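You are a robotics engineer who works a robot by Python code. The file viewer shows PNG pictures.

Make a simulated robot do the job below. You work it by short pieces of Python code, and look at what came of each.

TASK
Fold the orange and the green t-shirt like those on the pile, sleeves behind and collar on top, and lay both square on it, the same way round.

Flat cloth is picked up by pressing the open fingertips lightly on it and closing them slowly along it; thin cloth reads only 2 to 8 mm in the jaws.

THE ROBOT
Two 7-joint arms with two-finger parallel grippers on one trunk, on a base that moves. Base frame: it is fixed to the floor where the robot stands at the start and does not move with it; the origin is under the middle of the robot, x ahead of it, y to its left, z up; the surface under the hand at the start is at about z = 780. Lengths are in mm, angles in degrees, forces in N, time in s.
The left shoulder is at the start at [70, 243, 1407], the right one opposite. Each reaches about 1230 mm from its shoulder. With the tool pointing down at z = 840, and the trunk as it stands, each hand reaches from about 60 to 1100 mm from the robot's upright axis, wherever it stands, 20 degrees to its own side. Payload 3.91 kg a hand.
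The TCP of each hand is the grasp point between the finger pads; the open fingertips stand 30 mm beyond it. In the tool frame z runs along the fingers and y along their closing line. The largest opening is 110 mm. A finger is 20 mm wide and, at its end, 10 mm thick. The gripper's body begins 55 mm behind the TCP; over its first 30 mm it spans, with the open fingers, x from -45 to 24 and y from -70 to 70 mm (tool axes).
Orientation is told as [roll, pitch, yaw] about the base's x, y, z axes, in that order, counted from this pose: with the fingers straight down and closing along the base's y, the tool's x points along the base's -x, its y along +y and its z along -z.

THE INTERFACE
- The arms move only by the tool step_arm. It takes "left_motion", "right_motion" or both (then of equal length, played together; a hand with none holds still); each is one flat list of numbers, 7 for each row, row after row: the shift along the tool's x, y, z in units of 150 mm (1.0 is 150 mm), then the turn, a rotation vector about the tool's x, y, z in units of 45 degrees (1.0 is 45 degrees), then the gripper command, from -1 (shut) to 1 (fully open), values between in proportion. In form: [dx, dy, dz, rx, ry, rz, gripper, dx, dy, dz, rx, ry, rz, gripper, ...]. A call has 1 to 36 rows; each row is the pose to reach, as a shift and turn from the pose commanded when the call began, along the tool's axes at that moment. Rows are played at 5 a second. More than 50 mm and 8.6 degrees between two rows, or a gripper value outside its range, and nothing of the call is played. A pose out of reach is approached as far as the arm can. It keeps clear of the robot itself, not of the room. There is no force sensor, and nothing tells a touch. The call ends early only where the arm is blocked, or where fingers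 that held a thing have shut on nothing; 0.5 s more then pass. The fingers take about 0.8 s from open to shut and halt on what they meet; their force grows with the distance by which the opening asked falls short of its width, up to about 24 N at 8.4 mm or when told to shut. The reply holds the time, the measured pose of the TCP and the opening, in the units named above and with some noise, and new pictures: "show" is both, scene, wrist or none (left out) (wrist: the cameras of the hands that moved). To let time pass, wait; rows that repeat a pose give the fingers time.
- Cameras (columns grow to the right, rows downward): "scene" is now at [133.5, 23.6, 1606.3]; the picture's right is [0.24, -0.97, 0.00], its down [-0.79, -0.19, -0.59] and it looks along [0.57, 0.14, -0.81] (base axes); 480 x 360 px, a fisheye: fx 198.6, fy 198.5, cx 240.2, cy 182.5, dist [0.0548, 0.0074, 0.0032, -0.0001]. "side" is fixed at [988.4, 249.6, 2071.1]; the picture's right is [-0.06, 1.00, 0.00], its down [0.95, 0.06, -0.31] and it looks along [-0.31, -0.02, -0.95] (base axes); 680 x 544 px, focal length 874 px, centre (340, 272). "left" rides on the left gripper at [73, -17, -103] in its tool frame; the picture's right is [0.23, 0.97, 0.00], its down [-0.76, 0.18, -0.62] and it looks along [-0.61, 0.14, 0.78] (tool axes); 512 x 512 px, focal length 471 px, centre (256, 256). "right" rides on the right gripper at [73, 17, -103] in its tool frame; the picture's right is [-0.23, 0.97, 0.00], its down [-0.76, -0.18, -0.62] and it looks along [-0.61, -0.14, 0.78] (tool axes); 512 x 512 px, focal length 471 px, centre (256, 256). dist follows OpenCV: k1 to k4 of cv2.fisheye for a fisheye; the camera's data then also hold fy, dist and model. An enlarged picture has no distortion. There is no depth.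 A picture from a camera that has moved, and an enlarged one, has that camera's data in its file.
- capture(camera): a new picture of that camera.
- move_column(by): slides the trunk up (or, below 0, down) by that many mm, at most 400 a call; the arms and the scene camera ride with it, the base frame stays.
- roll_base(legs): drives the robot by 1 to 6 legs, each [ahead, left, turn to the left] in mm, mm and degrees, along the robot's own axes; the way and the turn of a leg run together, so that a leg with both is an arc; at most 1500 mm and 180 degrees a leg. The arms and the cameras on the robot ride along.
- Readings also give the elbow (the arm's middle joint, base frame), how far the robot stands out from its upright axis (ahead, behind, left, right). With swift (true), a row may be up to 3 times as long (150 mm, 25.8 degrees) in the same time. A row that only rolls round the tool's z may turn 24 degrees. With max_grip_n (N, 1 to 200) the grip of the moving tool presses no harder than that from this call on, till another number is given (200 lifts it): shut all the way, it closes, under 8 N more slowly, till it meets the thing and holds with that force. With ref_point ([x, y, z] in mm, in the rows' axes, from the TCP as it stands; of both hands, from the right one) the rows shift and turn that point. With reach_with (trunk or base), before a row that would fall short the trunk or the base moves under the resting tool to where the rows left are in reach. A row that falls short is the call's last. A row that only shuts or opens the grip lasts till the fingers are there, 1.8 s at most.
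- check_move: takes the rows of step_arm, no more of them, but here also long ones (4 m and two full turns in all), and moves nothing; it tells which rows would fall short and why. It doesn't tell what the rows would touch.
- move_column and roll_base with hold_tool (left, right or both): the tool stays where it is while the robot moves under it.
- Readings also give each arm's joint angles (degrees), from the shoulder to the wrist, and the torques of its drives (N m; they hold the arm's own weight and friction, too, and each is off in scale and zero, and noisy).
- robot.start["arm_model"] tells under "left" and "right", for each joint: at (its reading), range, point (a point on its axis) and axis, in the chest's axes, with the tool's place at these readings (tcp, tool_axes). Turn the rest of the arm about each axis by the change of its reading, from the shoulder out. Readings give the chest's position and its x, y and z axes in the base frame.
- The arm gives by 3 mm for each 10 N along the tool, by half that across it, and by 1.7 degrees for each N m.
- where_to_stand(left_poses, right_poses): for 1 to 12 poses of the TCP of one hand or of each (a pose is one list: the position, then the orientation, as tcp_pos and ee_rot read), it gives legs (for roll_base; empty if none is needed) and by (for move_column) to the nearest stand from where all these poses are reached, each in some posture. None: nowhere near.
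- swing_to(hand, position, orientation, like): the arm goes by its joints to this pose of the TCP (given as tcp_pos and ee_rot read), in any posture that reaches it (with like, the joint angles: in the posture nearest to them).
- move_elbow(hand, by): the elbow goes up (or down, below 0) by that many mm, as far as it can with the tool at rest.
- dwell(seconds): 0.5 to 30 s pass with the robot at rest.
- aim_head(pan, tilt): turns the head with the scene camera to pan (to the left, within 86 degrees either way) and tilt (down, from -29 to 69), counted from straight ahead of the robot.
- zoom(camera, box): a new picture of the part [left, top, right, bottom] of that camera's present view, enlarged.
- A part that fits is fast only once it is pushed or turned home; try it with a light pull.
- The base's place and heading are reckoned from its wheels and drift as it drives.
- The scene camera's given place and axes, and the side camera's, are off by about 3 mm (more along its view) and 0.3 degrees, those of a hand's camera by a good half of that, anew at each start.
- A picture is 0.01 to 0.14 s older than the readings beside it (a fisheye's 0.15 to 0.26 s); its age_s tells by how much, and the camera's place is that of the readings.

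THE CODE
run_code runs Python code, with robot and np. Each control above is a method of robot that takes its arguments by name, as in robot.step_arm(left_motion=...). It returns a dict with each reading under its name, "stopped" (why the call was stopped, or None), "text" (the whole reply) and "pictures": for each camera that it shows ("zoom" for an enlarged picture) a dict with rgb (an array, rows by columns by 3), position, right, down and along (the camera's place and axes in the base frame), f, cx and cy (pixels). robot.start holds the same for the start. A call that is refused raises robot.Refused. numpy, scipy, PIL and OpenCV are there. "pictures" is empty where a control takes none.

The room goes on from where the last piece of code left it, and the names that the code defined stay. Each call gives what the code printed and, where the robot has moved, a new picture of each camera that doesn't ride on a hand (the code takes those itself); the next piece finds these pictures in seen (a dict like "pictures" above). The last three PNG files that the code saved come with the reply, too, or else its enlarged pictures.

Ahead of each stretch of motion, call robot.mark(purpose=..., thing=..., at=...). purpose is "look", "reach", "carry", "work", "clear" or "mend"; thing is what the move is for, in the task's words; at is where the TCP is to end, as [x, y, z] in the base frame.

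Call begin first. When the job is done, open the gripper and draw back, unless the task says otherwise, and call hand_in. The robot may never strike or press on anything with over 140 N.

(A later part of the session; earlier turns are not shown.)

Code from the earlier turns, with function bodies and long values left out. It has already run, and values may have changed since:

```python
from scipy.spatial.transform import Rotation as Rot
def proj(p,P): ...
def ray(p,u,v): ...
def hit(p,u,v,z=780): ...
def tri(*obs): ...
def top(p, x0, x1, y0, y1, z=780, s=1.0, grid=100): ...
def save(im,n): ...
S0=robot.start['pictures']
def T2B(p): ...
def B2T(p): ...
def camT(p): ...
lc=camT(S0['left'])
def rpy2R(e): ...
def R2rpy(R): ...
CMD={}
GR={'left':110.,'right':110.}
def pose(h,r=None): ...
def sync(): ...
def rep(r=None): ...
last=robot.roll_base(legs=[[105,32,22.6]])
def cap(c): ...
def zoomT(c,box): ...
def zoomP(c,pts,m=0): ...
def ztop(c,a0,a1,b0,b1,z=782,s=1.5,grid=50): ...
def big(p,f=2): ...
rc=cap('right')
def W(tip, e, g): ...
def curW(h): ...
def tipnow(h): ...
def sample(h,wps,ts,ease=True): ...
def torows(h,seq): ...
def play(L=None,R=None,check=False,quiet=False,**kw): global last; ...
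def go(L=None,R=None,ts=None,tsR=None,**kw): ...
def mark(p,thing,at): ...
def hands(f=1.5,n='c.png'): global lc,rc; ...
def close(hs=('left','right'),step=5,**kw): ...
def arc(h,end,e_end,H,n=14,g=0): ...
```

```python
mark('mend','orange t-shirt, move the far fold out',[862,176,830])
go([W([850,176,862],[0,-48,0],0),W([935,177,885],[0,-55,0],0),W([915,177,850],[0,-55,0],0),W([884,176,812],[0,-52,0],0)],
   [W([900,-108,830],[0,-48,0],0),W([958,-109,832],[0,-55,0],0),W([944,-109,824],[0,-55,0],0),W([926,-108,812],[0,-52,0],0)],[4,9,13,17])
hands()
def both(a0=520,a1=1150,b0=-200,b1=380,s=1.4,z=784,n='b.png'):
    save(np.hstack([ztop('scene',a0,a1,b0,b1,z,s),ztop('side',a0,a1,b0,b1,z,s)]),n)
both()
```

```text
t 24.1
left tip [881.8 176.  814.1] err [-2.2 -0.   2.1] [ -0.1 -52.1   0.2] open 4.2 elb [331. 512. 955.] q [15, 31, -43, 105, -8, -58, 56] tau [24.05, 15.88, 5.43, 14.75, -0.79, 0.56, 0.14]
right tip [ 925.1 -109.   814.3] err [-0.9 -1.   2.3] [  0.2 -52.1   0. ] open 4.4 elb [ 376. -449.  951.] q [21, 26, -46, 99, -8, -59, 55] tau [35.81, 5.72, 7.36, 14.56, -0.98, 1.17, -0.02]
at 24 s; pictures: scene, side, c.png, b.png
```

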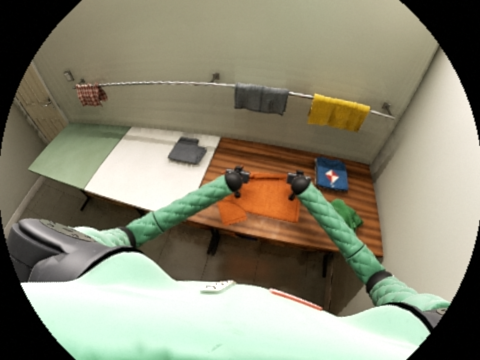

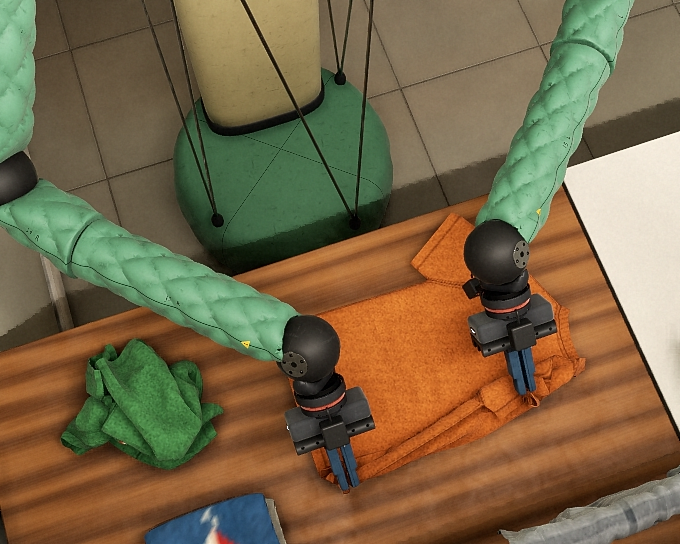

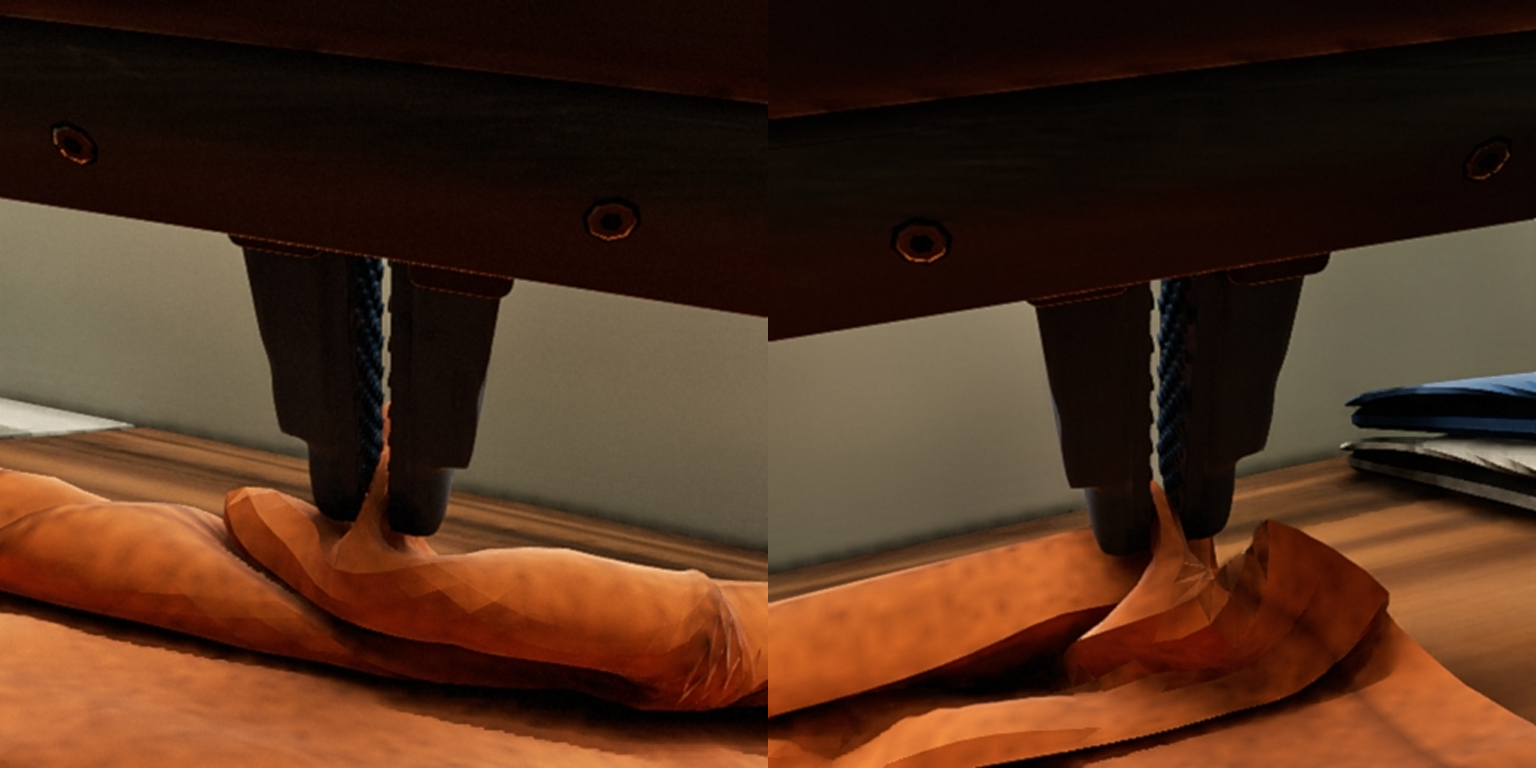

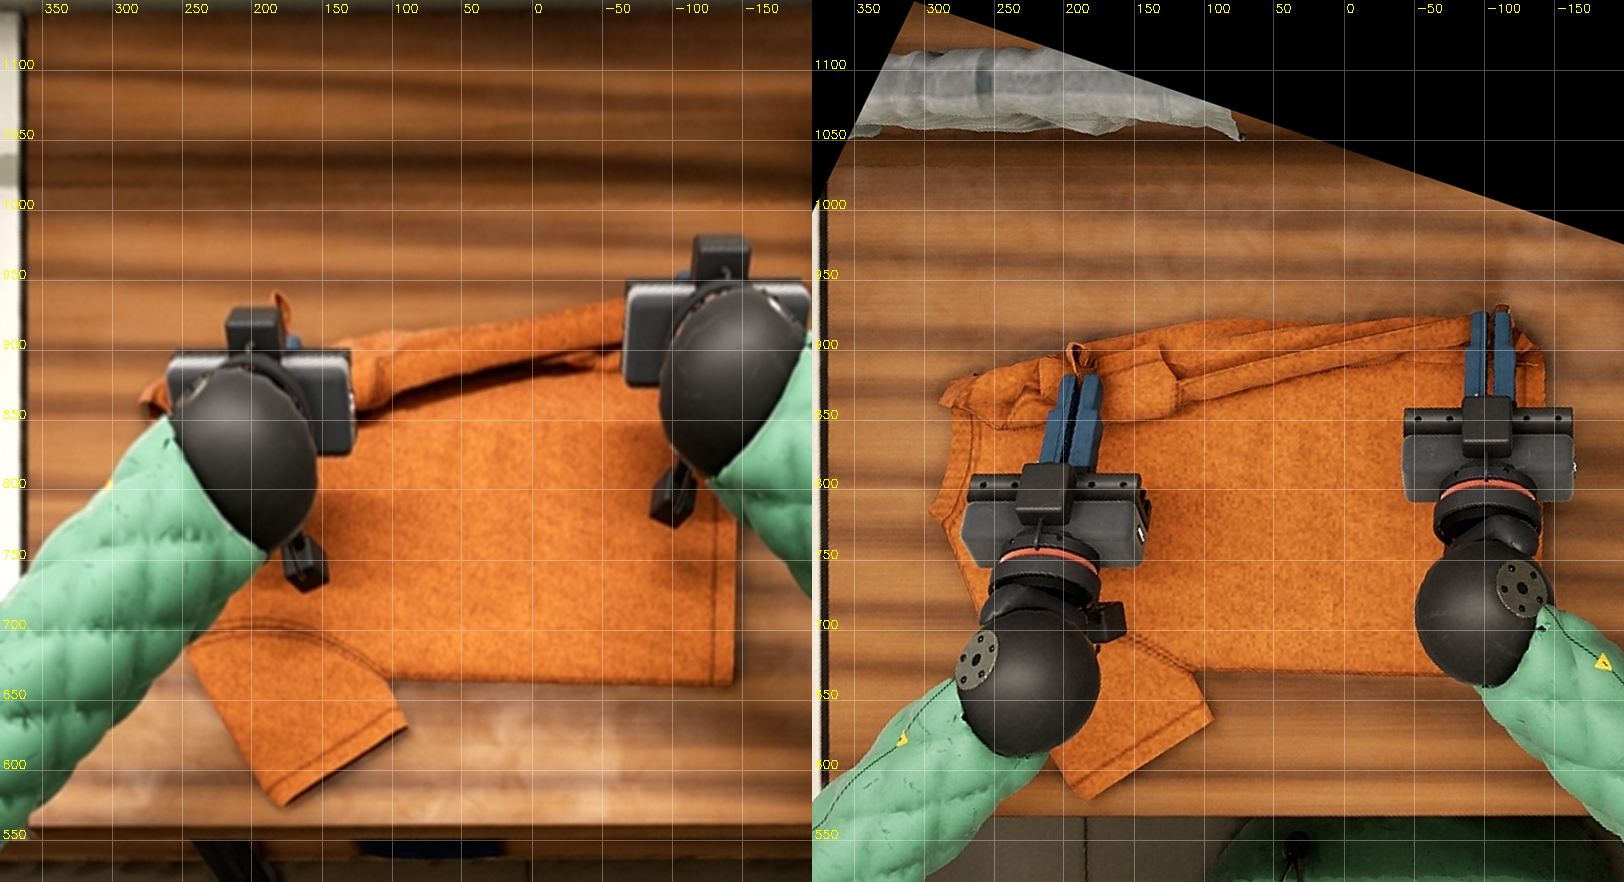

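```python
p=zoomP('side',[[800,320,790],[940,320,790],[800,80,790],[940,80,790]]); save(big(p,1.6)[::-1,::-1].copy(),'a.png')
p=zoomP('side',[[840,80,790],[960,80,790],[840,-160,790],[960,-160,790]]); save(big(p,1.6)[::-1,::-1].copy(),'b.png')
p=zoomP('scene',[[800,320,790],[940,320,790],[840,-160,790],[960,-160,790]]); save(big(p,2.4),'c.png')
```

```text
at 24 s; pictures: a.png, b.png, c.png
```

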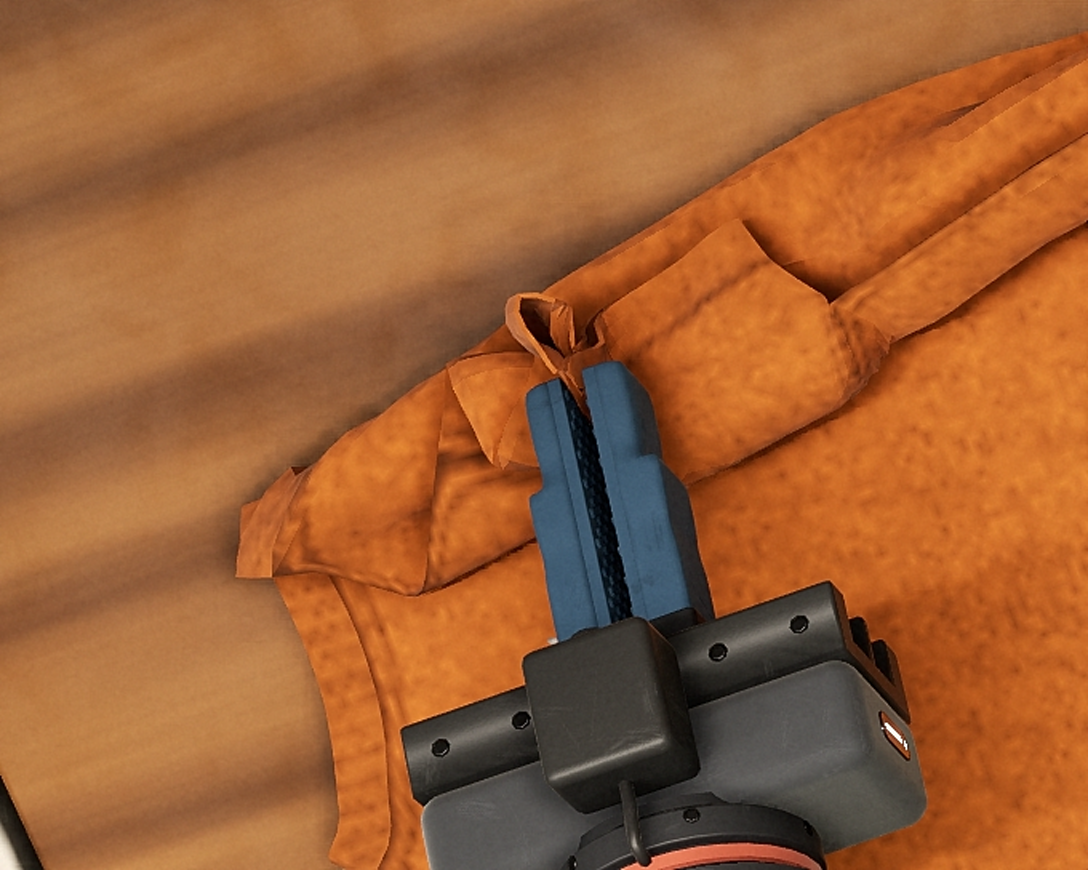

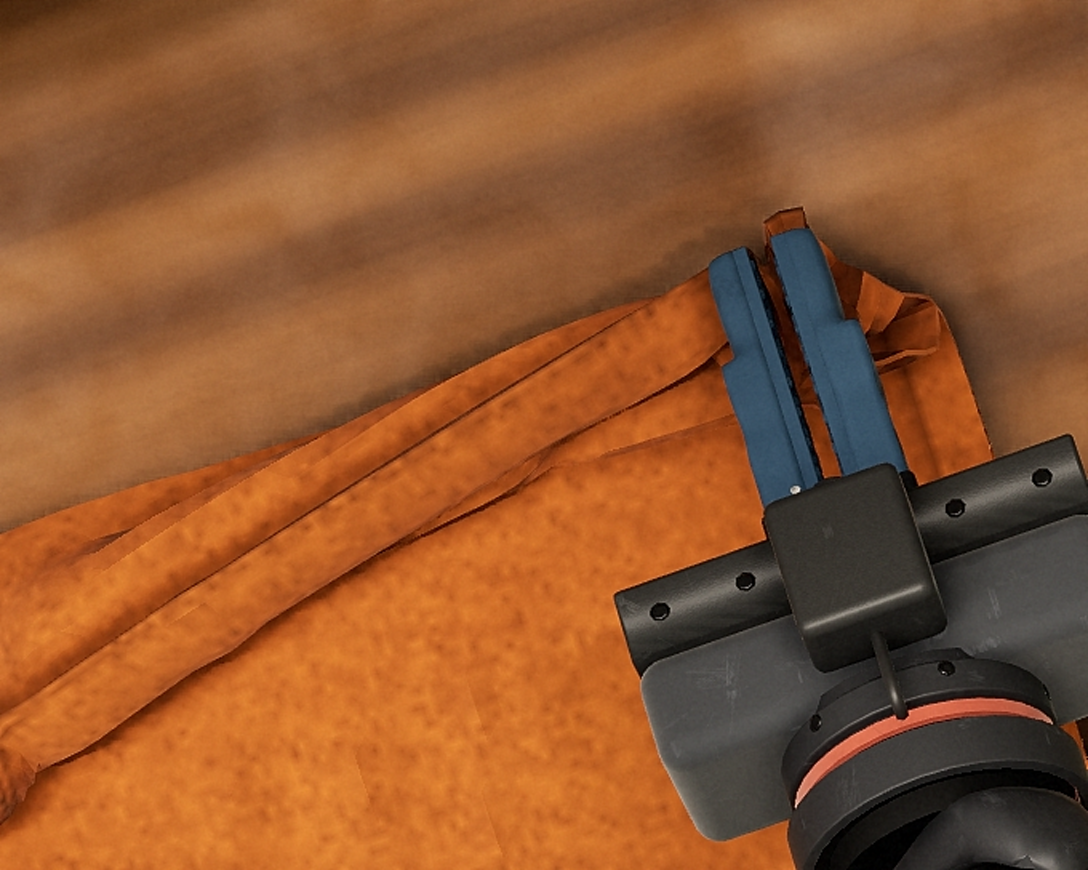

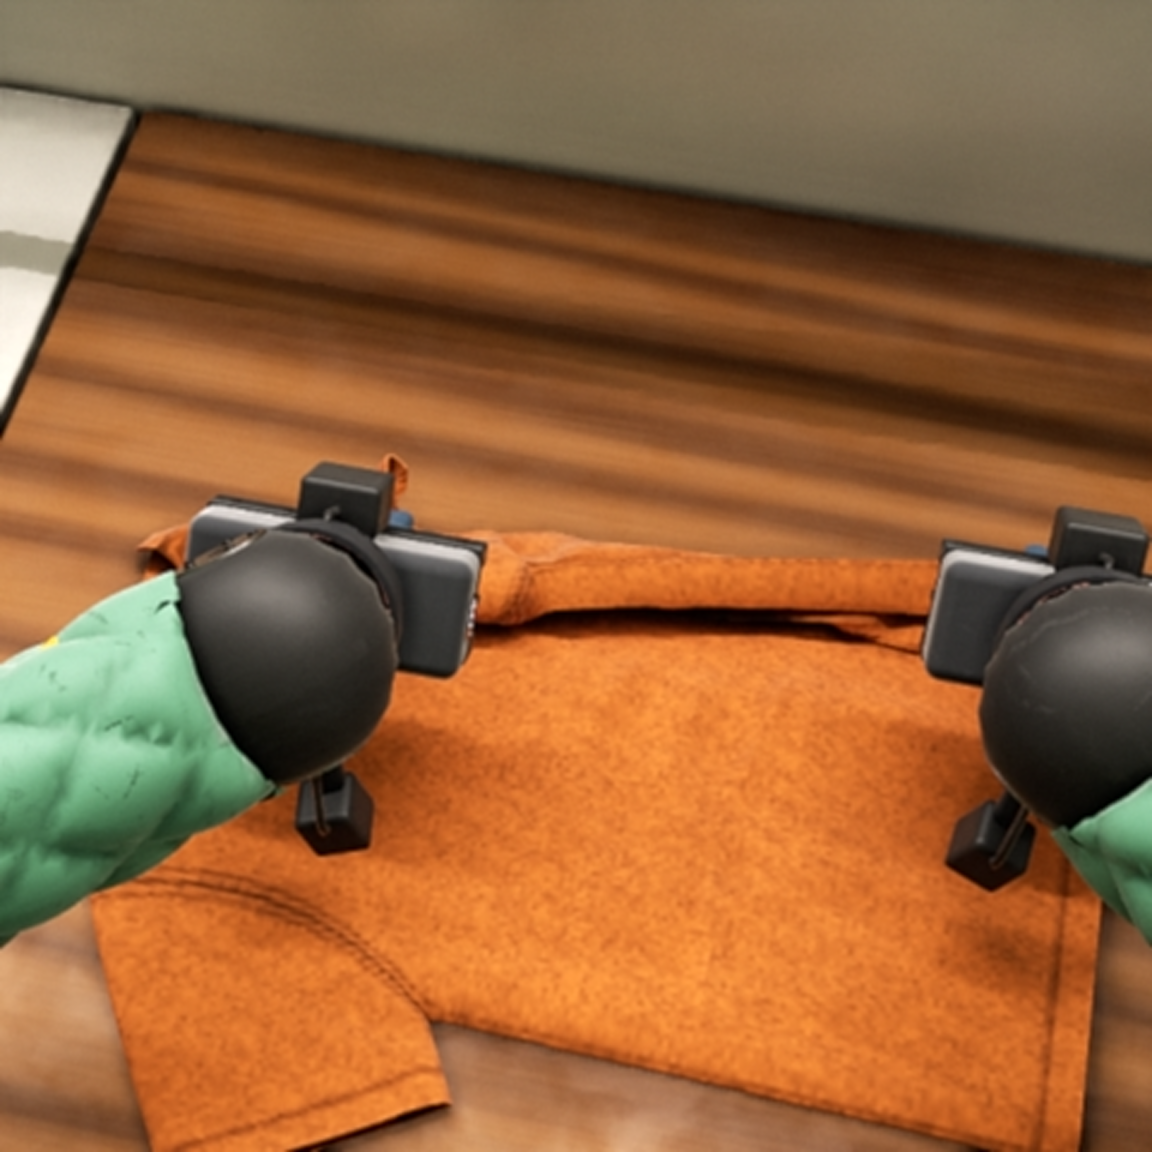

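```python
mark('mend','orange t-shirt, lay the far side flat again',[1043,183,812])
go([W([940,178,888],[0,-48,0],0),W([1015,181,850],[0,-36,0],0),W([1058,183,792],[0,-27,0],0)],
   [W([955,-110,838],[0,-44,0],0),W([980,-112,818],[0,-32,0],0),W([1000,-112,791],[0,-22,0],0)],[5,9,14])
hands(); both()
```

```text
t 27.4
left tip [1055.6  182.9  794.8] err [-2.4 -0.1  2.8] [ -0.1 -26.8   0. ] open 4.4 elb [ 509.  427. 1012.] q [37, 22, -43, 75, 24, -69, 34] tau [40.99, 11.03, 5.95, 11.63, -0.62, 0.25, 0.26]
right tip [ 998.6 -112.4  792.5] err [-1.4 -0.4  1.5] [  0.  -22.    0.2] open 4.4 elb [ 494. -397.  999.] q [35, 20, -46, 81, 24, -76, 38] tau [48.81, 5.54, 8.01, 12.62, -0.79, 0.73, 0.04]
at 27 s; pictures: scene, side, c.png, b.png
```

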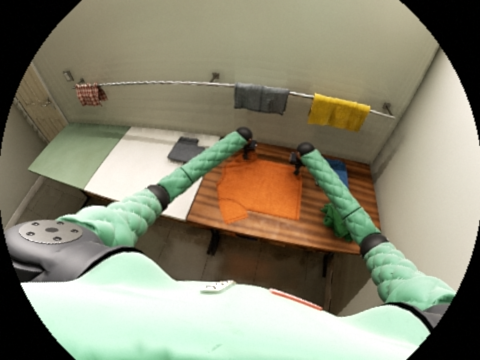

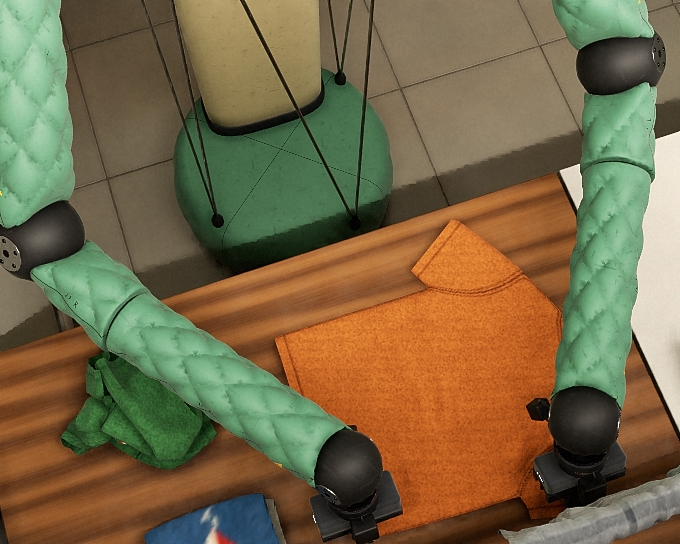

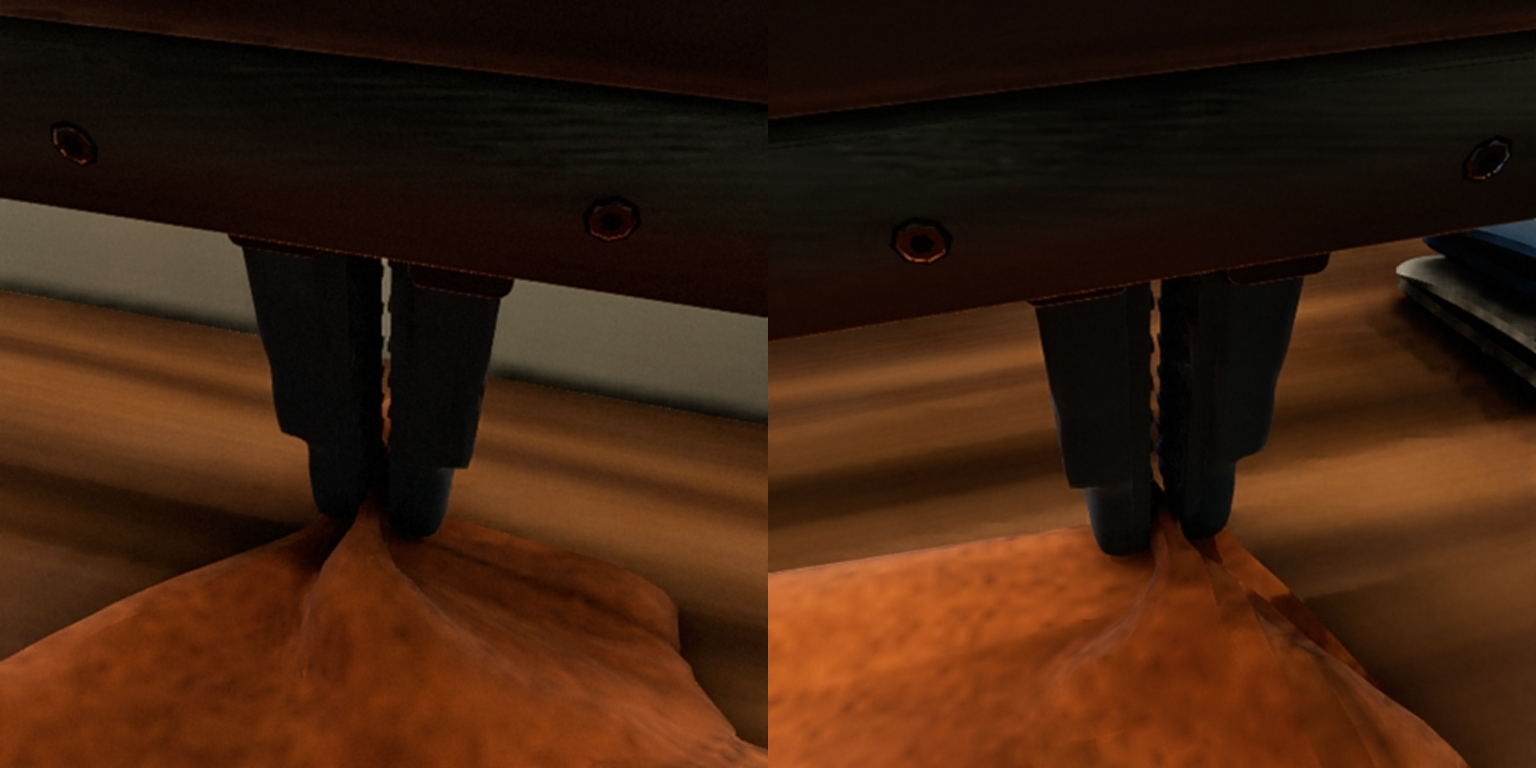

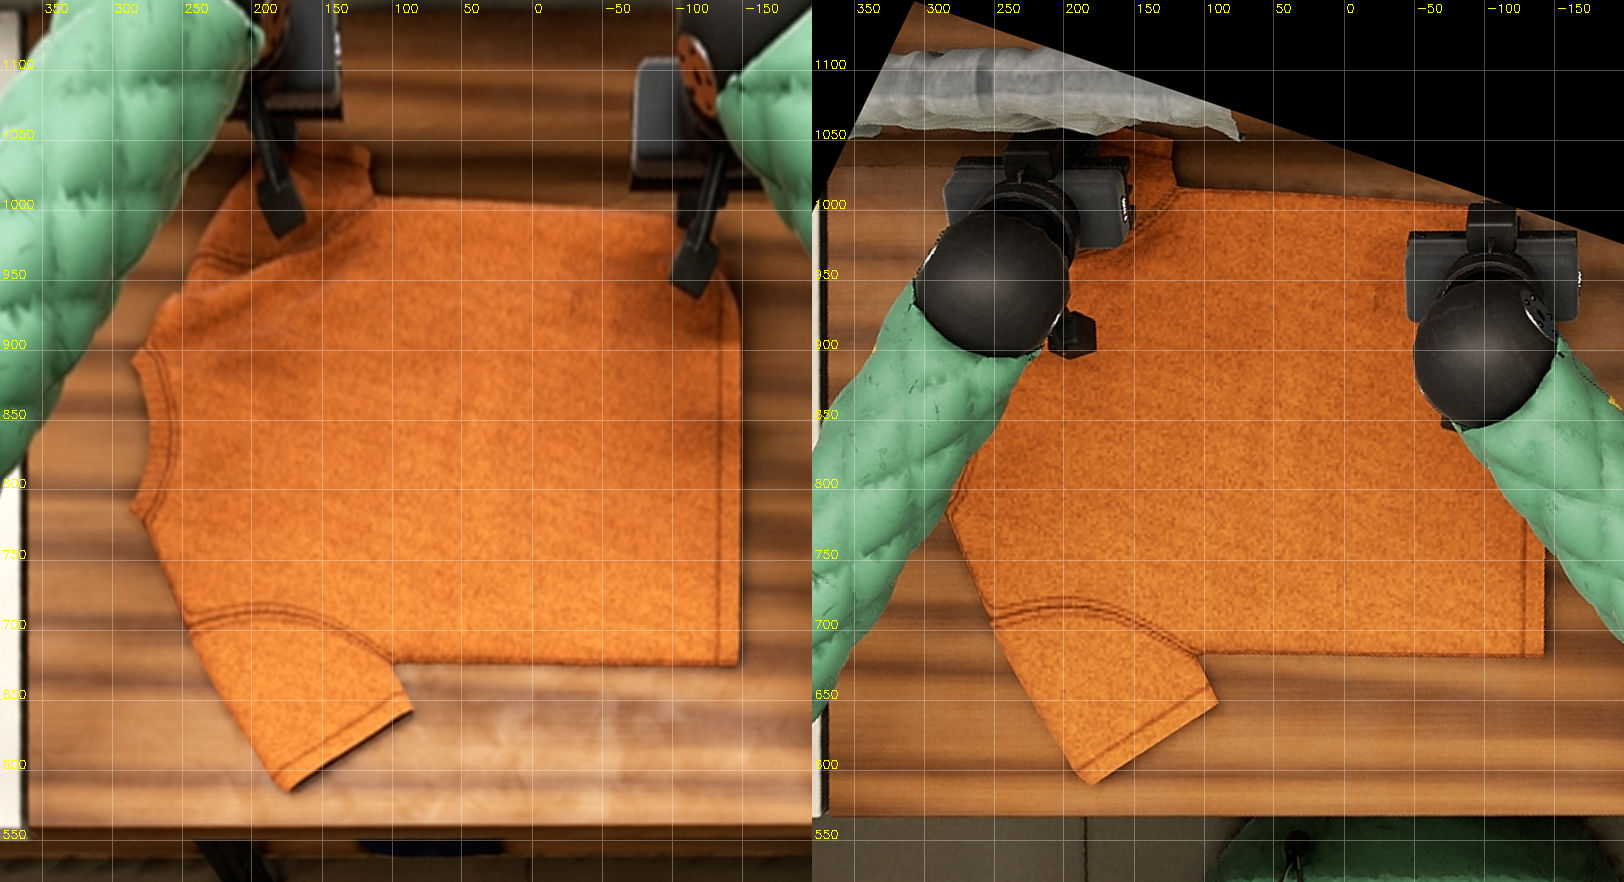

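```python
sd0=camT(S0['side'])
print('baseboard',[np.round(hit(sd0,u,v,0)) for u,v in [(14,60),(74,322)]])
mark('clear','orange t-shirt',[1030,186,850])
go([W([1058,187,785],[0,-27,0],30),W([1058,190,786],[0,-27,0],44),W([1040,190,825],[0,-27,0],44)],
   [W([1000,-112,785],[0,-22,0],30),W([1000,-112,786],[0,-22,0],44),W([985,-112,825],[0,-22,0],44)],[3,5,8],quiet=True)
mark('reach','orange t-shirt, near sleeve and hem corner',[625,148,832])
Lw=[W([840,170,870],[0,-14,-45],40),W([628,148,803],[0,0,-90],32)]
Rw=[W([850,-120,860],[0,-12,45],40),W([699,-128,803],[0,0,90],28)]
go(Lw,Rw,[8,16],check=True)
go(Lw,Rw,[8,16])
hands(); both()
```

```text
baseboard [array([-480., -570.,    0.]), array([ 286., -589.,    0.])]
left rows 16 max step 36.1 mm 7.8 deg
right rows 16 max step 26.1 mm 7.7 deg
every row is in reach
STOPPED clock: 31.9
left_tcp_pos: [683.7, 470.6, 899.6]
left_ee_rot: [0.4, -12.9, -27.0]
left_opening: 38.2
left_joint angles: [32.7, 39.5, -51.1, 107.9, 48.6, -84.0, 1.4]
left_joint torques: [32.3, 17.27, 8.38, 10.92, -0.16, 0.08, 0.17]
left_elbow: [185.0, 697.0, 1052.0]
right_tcp_pos: [815.0, 204.8, 888.1]
right_ee_rot: [0.1, -11.2, 72.0]
right_opening: 35.6
right_joint angles: [34.8, 34.8, -52.6, 103.4, 47.7, -85.9, 0.9]
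right_joint torques: [42.81, 11.62, 9.21, 12.21, -0.21, 0.72, -0.3]
right_elbow: [623.0, -303.0, 1041.0]
left joints allow a turn about the tool's z of: [190.0, -220.0]
right joints allow a turn about the tool's z of: [210.0, -190.0]
trunk travel left (down, up): [-851.0, 89.0]
robot x, y, heading: [94.8, 51.6, 22.5]
stands out: [770.0, 270.0, 660.0, 620.0]
chest position: [109.0, 57.1, 1405.4]
chest axes: [[0.9254, 0.3789, -0.0089], [-0.3789, 0.9254, -0.0002], [0.0081, 0.0036, 1.0]]
head pan, tilt: [13.8, 53.6]
stopped in row 11 (right hand): the arm was blocked; the commanded pose is now the measured one
t 31.9
left tip [816.5 166.8 870.4] err [0. 0. 0.] [  0.4 -12.9 -49.6] open 38.2 elb [ 439.  572. 1052.] q [33, 40, -51, 108, 49, -84, 1] tau [32.3, 17.27, 8.38, 10.92, -0.16, 0.08, 0.17]
right tip [ 834.9 -119.7  858.7] err [0. 0. 0.] [  0.1 -11.2  49.4] open 35.6 elb [ 459. -519. 1041.] q [35, 35, -53, 103, 48, -86, 1] tau [42.81, 11.62, 9.21, 12.21, -0.21, 0.72, -0.3]
at 32 s; pictures: scene, side, c.png, b.png
```

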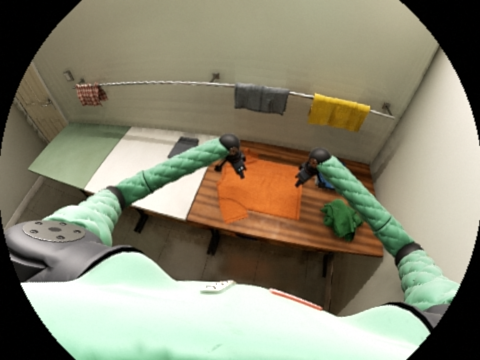

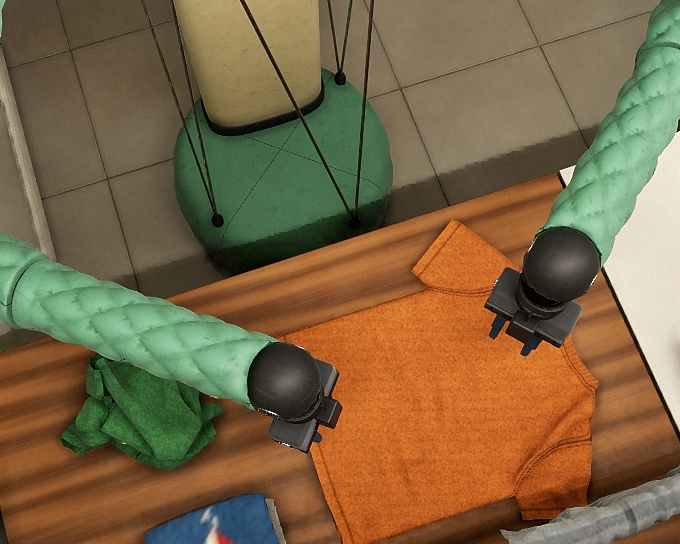

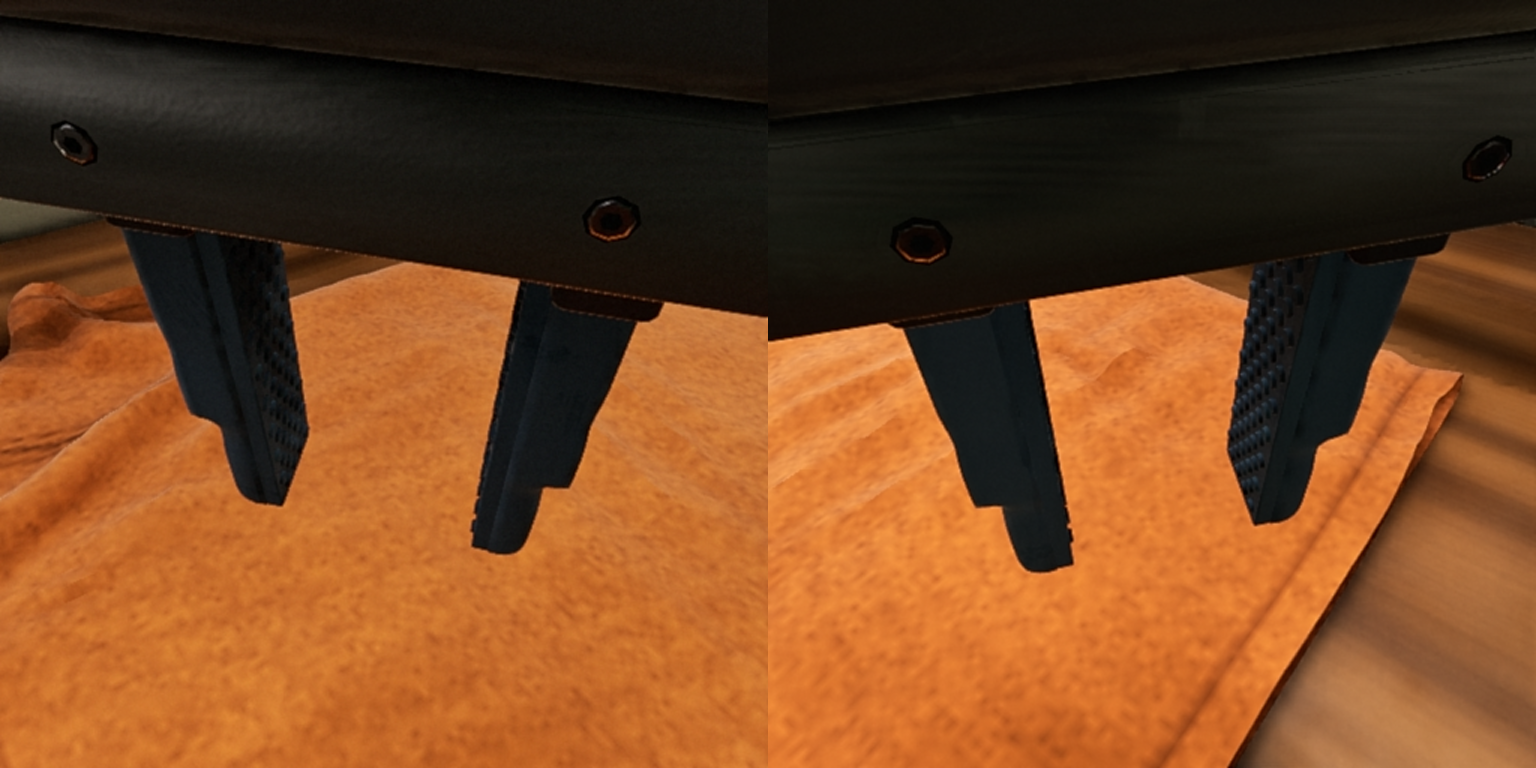

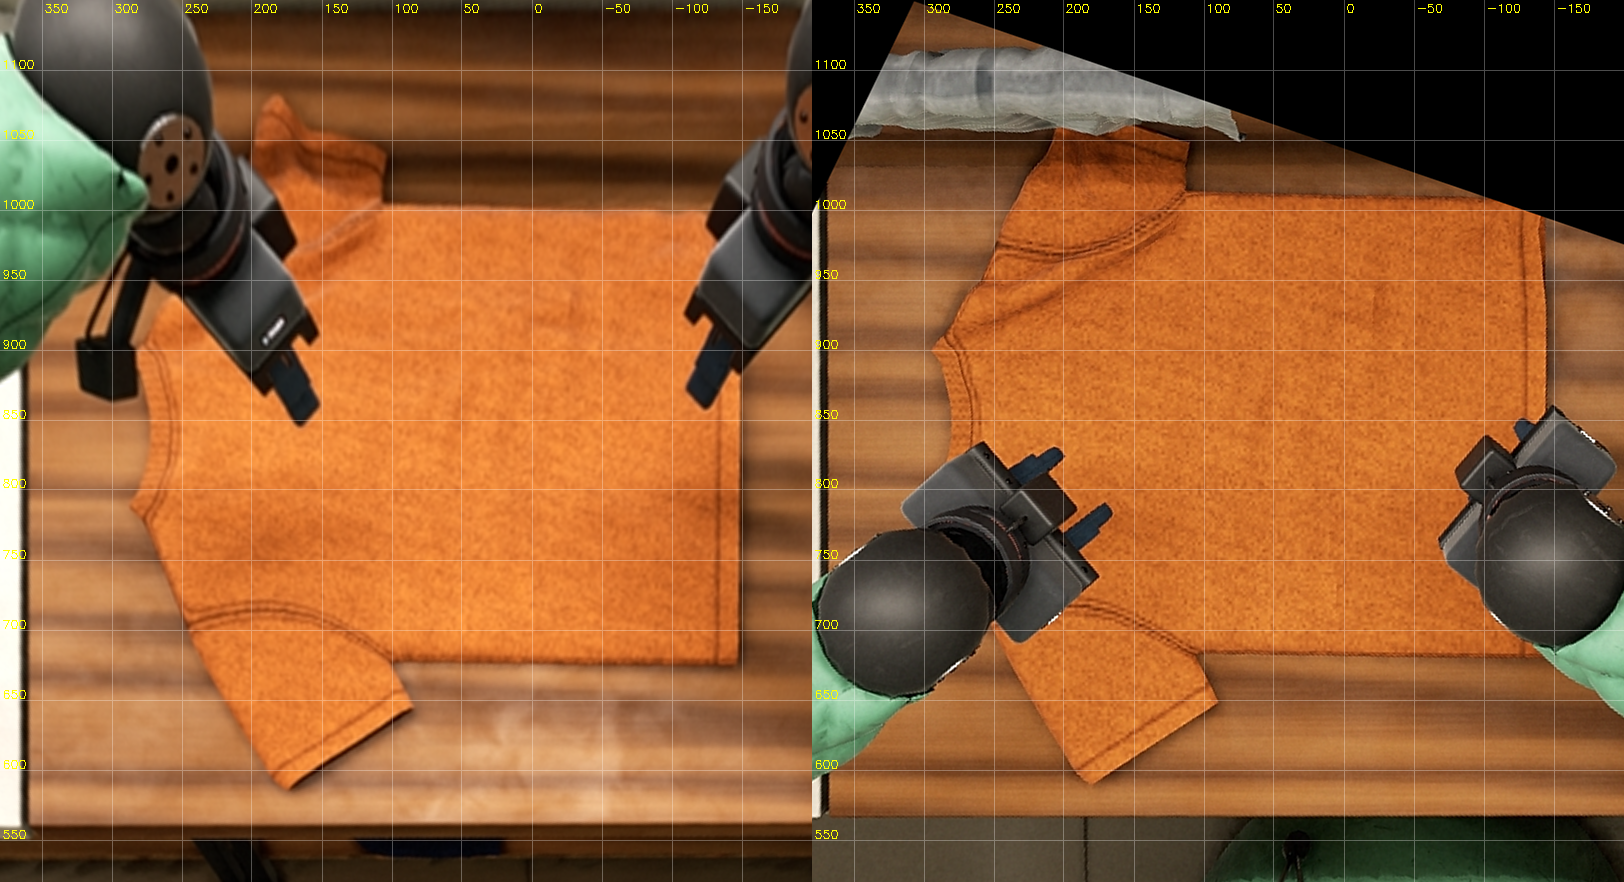

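```python
for h in GR: GR[h]=last[h+'_opening']
mark('mend','room for the right elbow',CMD['right'][0])
last=robot.roll_base(legs=[[0,150,0]],hold_tool='both')
print(last['text']); sync(); rep()
def shoulder(h):
    C=np.array(last['chest axes']); return B2T(np.array(last['chest position'])+C@np.array([59.4,237.2 if h=='left' else -247.7,1]))
def ecircle(h,Wp):
    S=shoulder(h); d=Wp-S; D=np.linalg.norm(d); u=d/D; l=(D*D+542**2-500**2)/(2*D); r=np.sqrt(max(542**2-l*l,0))
    dn=np.array([0,0,-1.])+u[2]*u; dn/=np.linalg.norm(dn); out=np.cross(u,dn)*(1 if h=='left' else -1)
    return S+l*u,r,dn,out,D
def swivel(h):
    p,R=pose(h); c,r,dn,out,D=ecircle(h,p-190*R[:,2]); e=B2T(last[h+'_elbow'])-c
    return np.degrees(np.arctan2(e@out,e@dn))
def elbow_pred(h,w,sw=None):
    sw=swivel(h) if sw is None else sw
    c,r,dn,out,D=ecircle(h,w[0]-220*w[1][:,2]); s=np.radians(sw)
    return np.round(c+r*(np.cos(s)*dn+np.sin(s)*out)),round(D)
print(swivel('left'),swivel('right'))
for sw in (None,65,90): print(elbow_pred('right',W([640,-128,785],[0,0,90],0),sw))
```

```text
clock: 35.6
left_tcp_pos: [681.9, 472.2, 900.2]
left_ee_rot: [0.5, -12.9, -26.7]
left_opening: 38.2
left_joint angles: [36.0, 26.1, -56.2, 104.1, 41.7, -88.9, 8.7]
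left_joint torques: [34.24, 8.8, 7.83, 11.8, 0.0, -0.09, 0.21]
left_elbow: [218.0, 755.0, 1014.0]
right_tcp_pos: [813.2, 206.3, 889.0]
right_ee_rot: [0.1, -11.3, 72.1]
right_opening: 35.6
right_joint angles: [31.3, 46.8, -47.3, 103.8, 54.9, -80.6, -8.2]
right_joint torques: [39.63, 20.86, 10.51, 11.4, -0.07, 0.84, -0.02]
right_elbow: [547.0, -267.0, 1086.0]
trunk travel left (down, up): [-851.0, 89.0]
robot x, y, heading: [40.2, 192.4, 22.3]
stands out: [770.0, 270.0, 540.0, 720.0]
chest position: [51.3, 193.7, 1405.4]
chest axes: [[0.9241, 0.3822, -0.0084], [-0.3822, 0.9241, 0.0018], [0.0084, 0.0016, 1.0]]
head pan, tilt: [13.8, 53.6]
t 35.6 stopped None
left [811.  173.9 900.2] [  0.5 -12.9 -49.3] open 38.2 elbow [ 491.  613. 1014.] q [36, 26, -56, 104, 42, -89, 9] tau [34.24, 8.8, 7.83, 11.8, 0.0, -0.09, 0.21]
right [ 830.  -122.1  889. ] [  0.1 -11.3  49.5] open 35.6 elbow [ 402. -457. 1086.] q [31, 47, -47, 104, 55, -81, -8] tau [39.63, 20.86, 10.51, 11.4, -0.07, 0.84, -0.02]
53.08394998814353 70.04150530551084
(array([ 241., -417., 1089.]), 769)
(array([ 227., -404., 1064.]), 769)
(array([ 301., -445., 1191.]), 769)
at 36 s; pictures: scene, side
```

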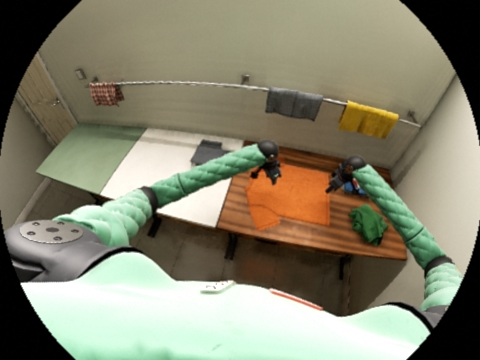

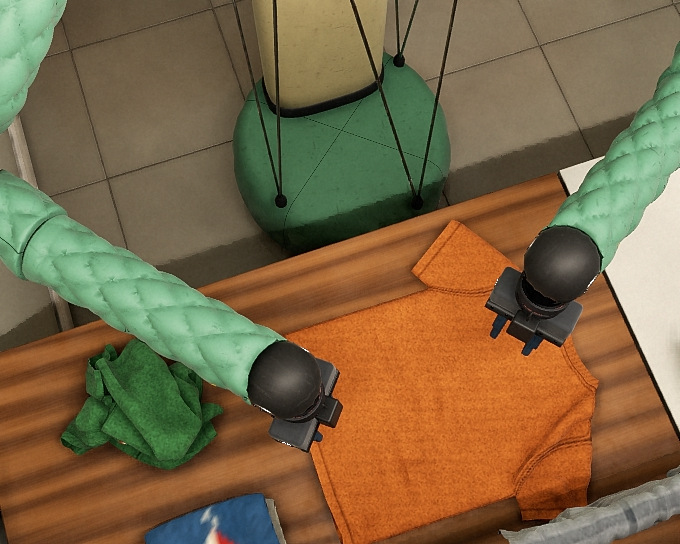

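```python
def shoulder(h):
    C=np.array(last['chest axes']); return B2T(np.array(last['chest position'])+C.T@np.array([59.4,237.2 if h=='left' else -247.7,1]))
print(shoulder('left'),shoulder('right'),swivel('left'),swivel('right'))
for a in (780,700,640):
  print(a,[elbow_pred('right',W([a,-128,785],[0,0,90],0),sw) for sw in (None,70,90)])
both()
```

```text
[ 181.7479755   396.17835281 1406.328     ] [ 180.64416723  -88.72951904 1405.45518   ] 50.77264016954082 64.62164120096004
780 [(array([ 394., -442., 1055.]), 722), (array([ 411., -457., 1082.]), 722), (array([ 481., -484., 1188.]), 722)]
700 [(array([ 334., -466., 1048.]), 657), (array([ 354., -482., 1076.]), 657), (array([ 436., -513., 1185.]), 657)]
640 [(array([ 287., -480., 1045.]), 611), (array([ 309., -497., 1073.]), 611), (array([ 401., -530., 1182.]), 611)]
at 36 s; pictures: b.png
```

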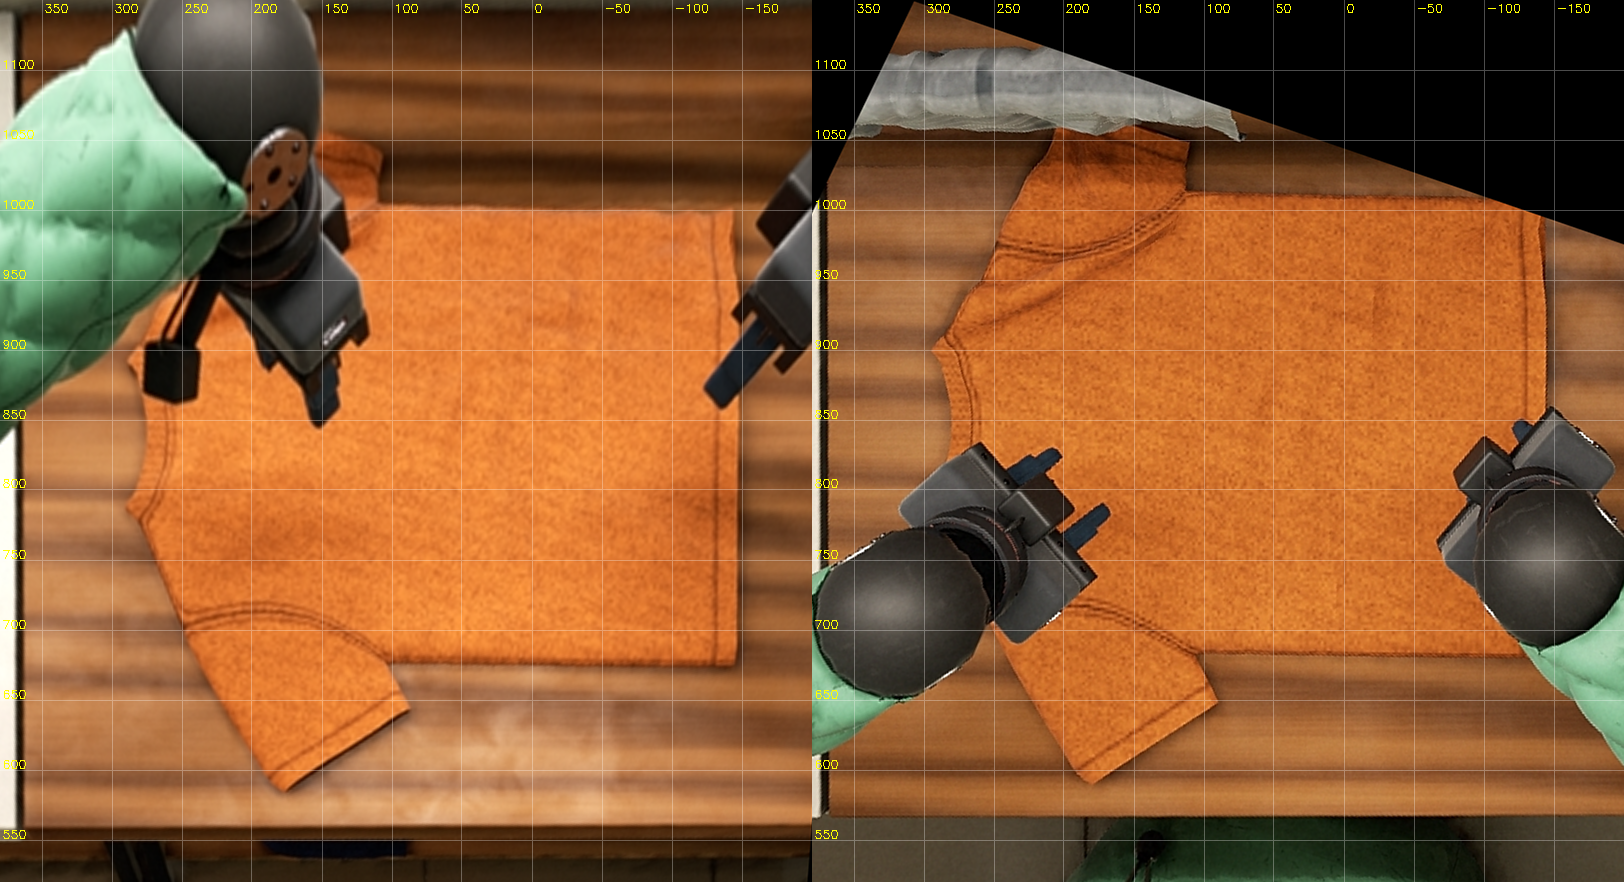

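```python
mark('reach','orange t-shirt, near sleeve and hem corner',[628,148,830])
Lw=[W([626,148,800],[0,0,-90],32)]
Rw=[W([699,-128,800],[0,0,90],28)]
go(Lw,Rw,[9])
print(swivel('right'))
hands()
save(np.hstack([top(lc,560,730,60,230,784,3.5,20),top(rc,630,800,-200,-30,782,3.5,20)]),'a.png')
```

```text
t 37.8
left tip [625.9 147.9 800.3] err [-0.1 -0.1  0.3] [  0.1  -0.1 -89.9] open 32.2 elb [ 471.  628. 1007.] q [35, 28, -74, 114, 41, -95, -14] tau [27.57, 6.71, 7.57, 11.5, -0.12, -0.23, 0.27]
right tip [ 698.8 -128.   799.9] err [-0.2  0.  -0.1] [ 0.1 -0.1 90.1] open 29.6 elb [ 364. -496. 1110.] q [29, 53, -59, 113, 51, -83, -38] tau [33.32, 21.0, 10.36, 9.79, 0.0, 0.8, -0.02]
74.38414008731432
at 38 s; pictures: scene, side, c.png, a.png
```

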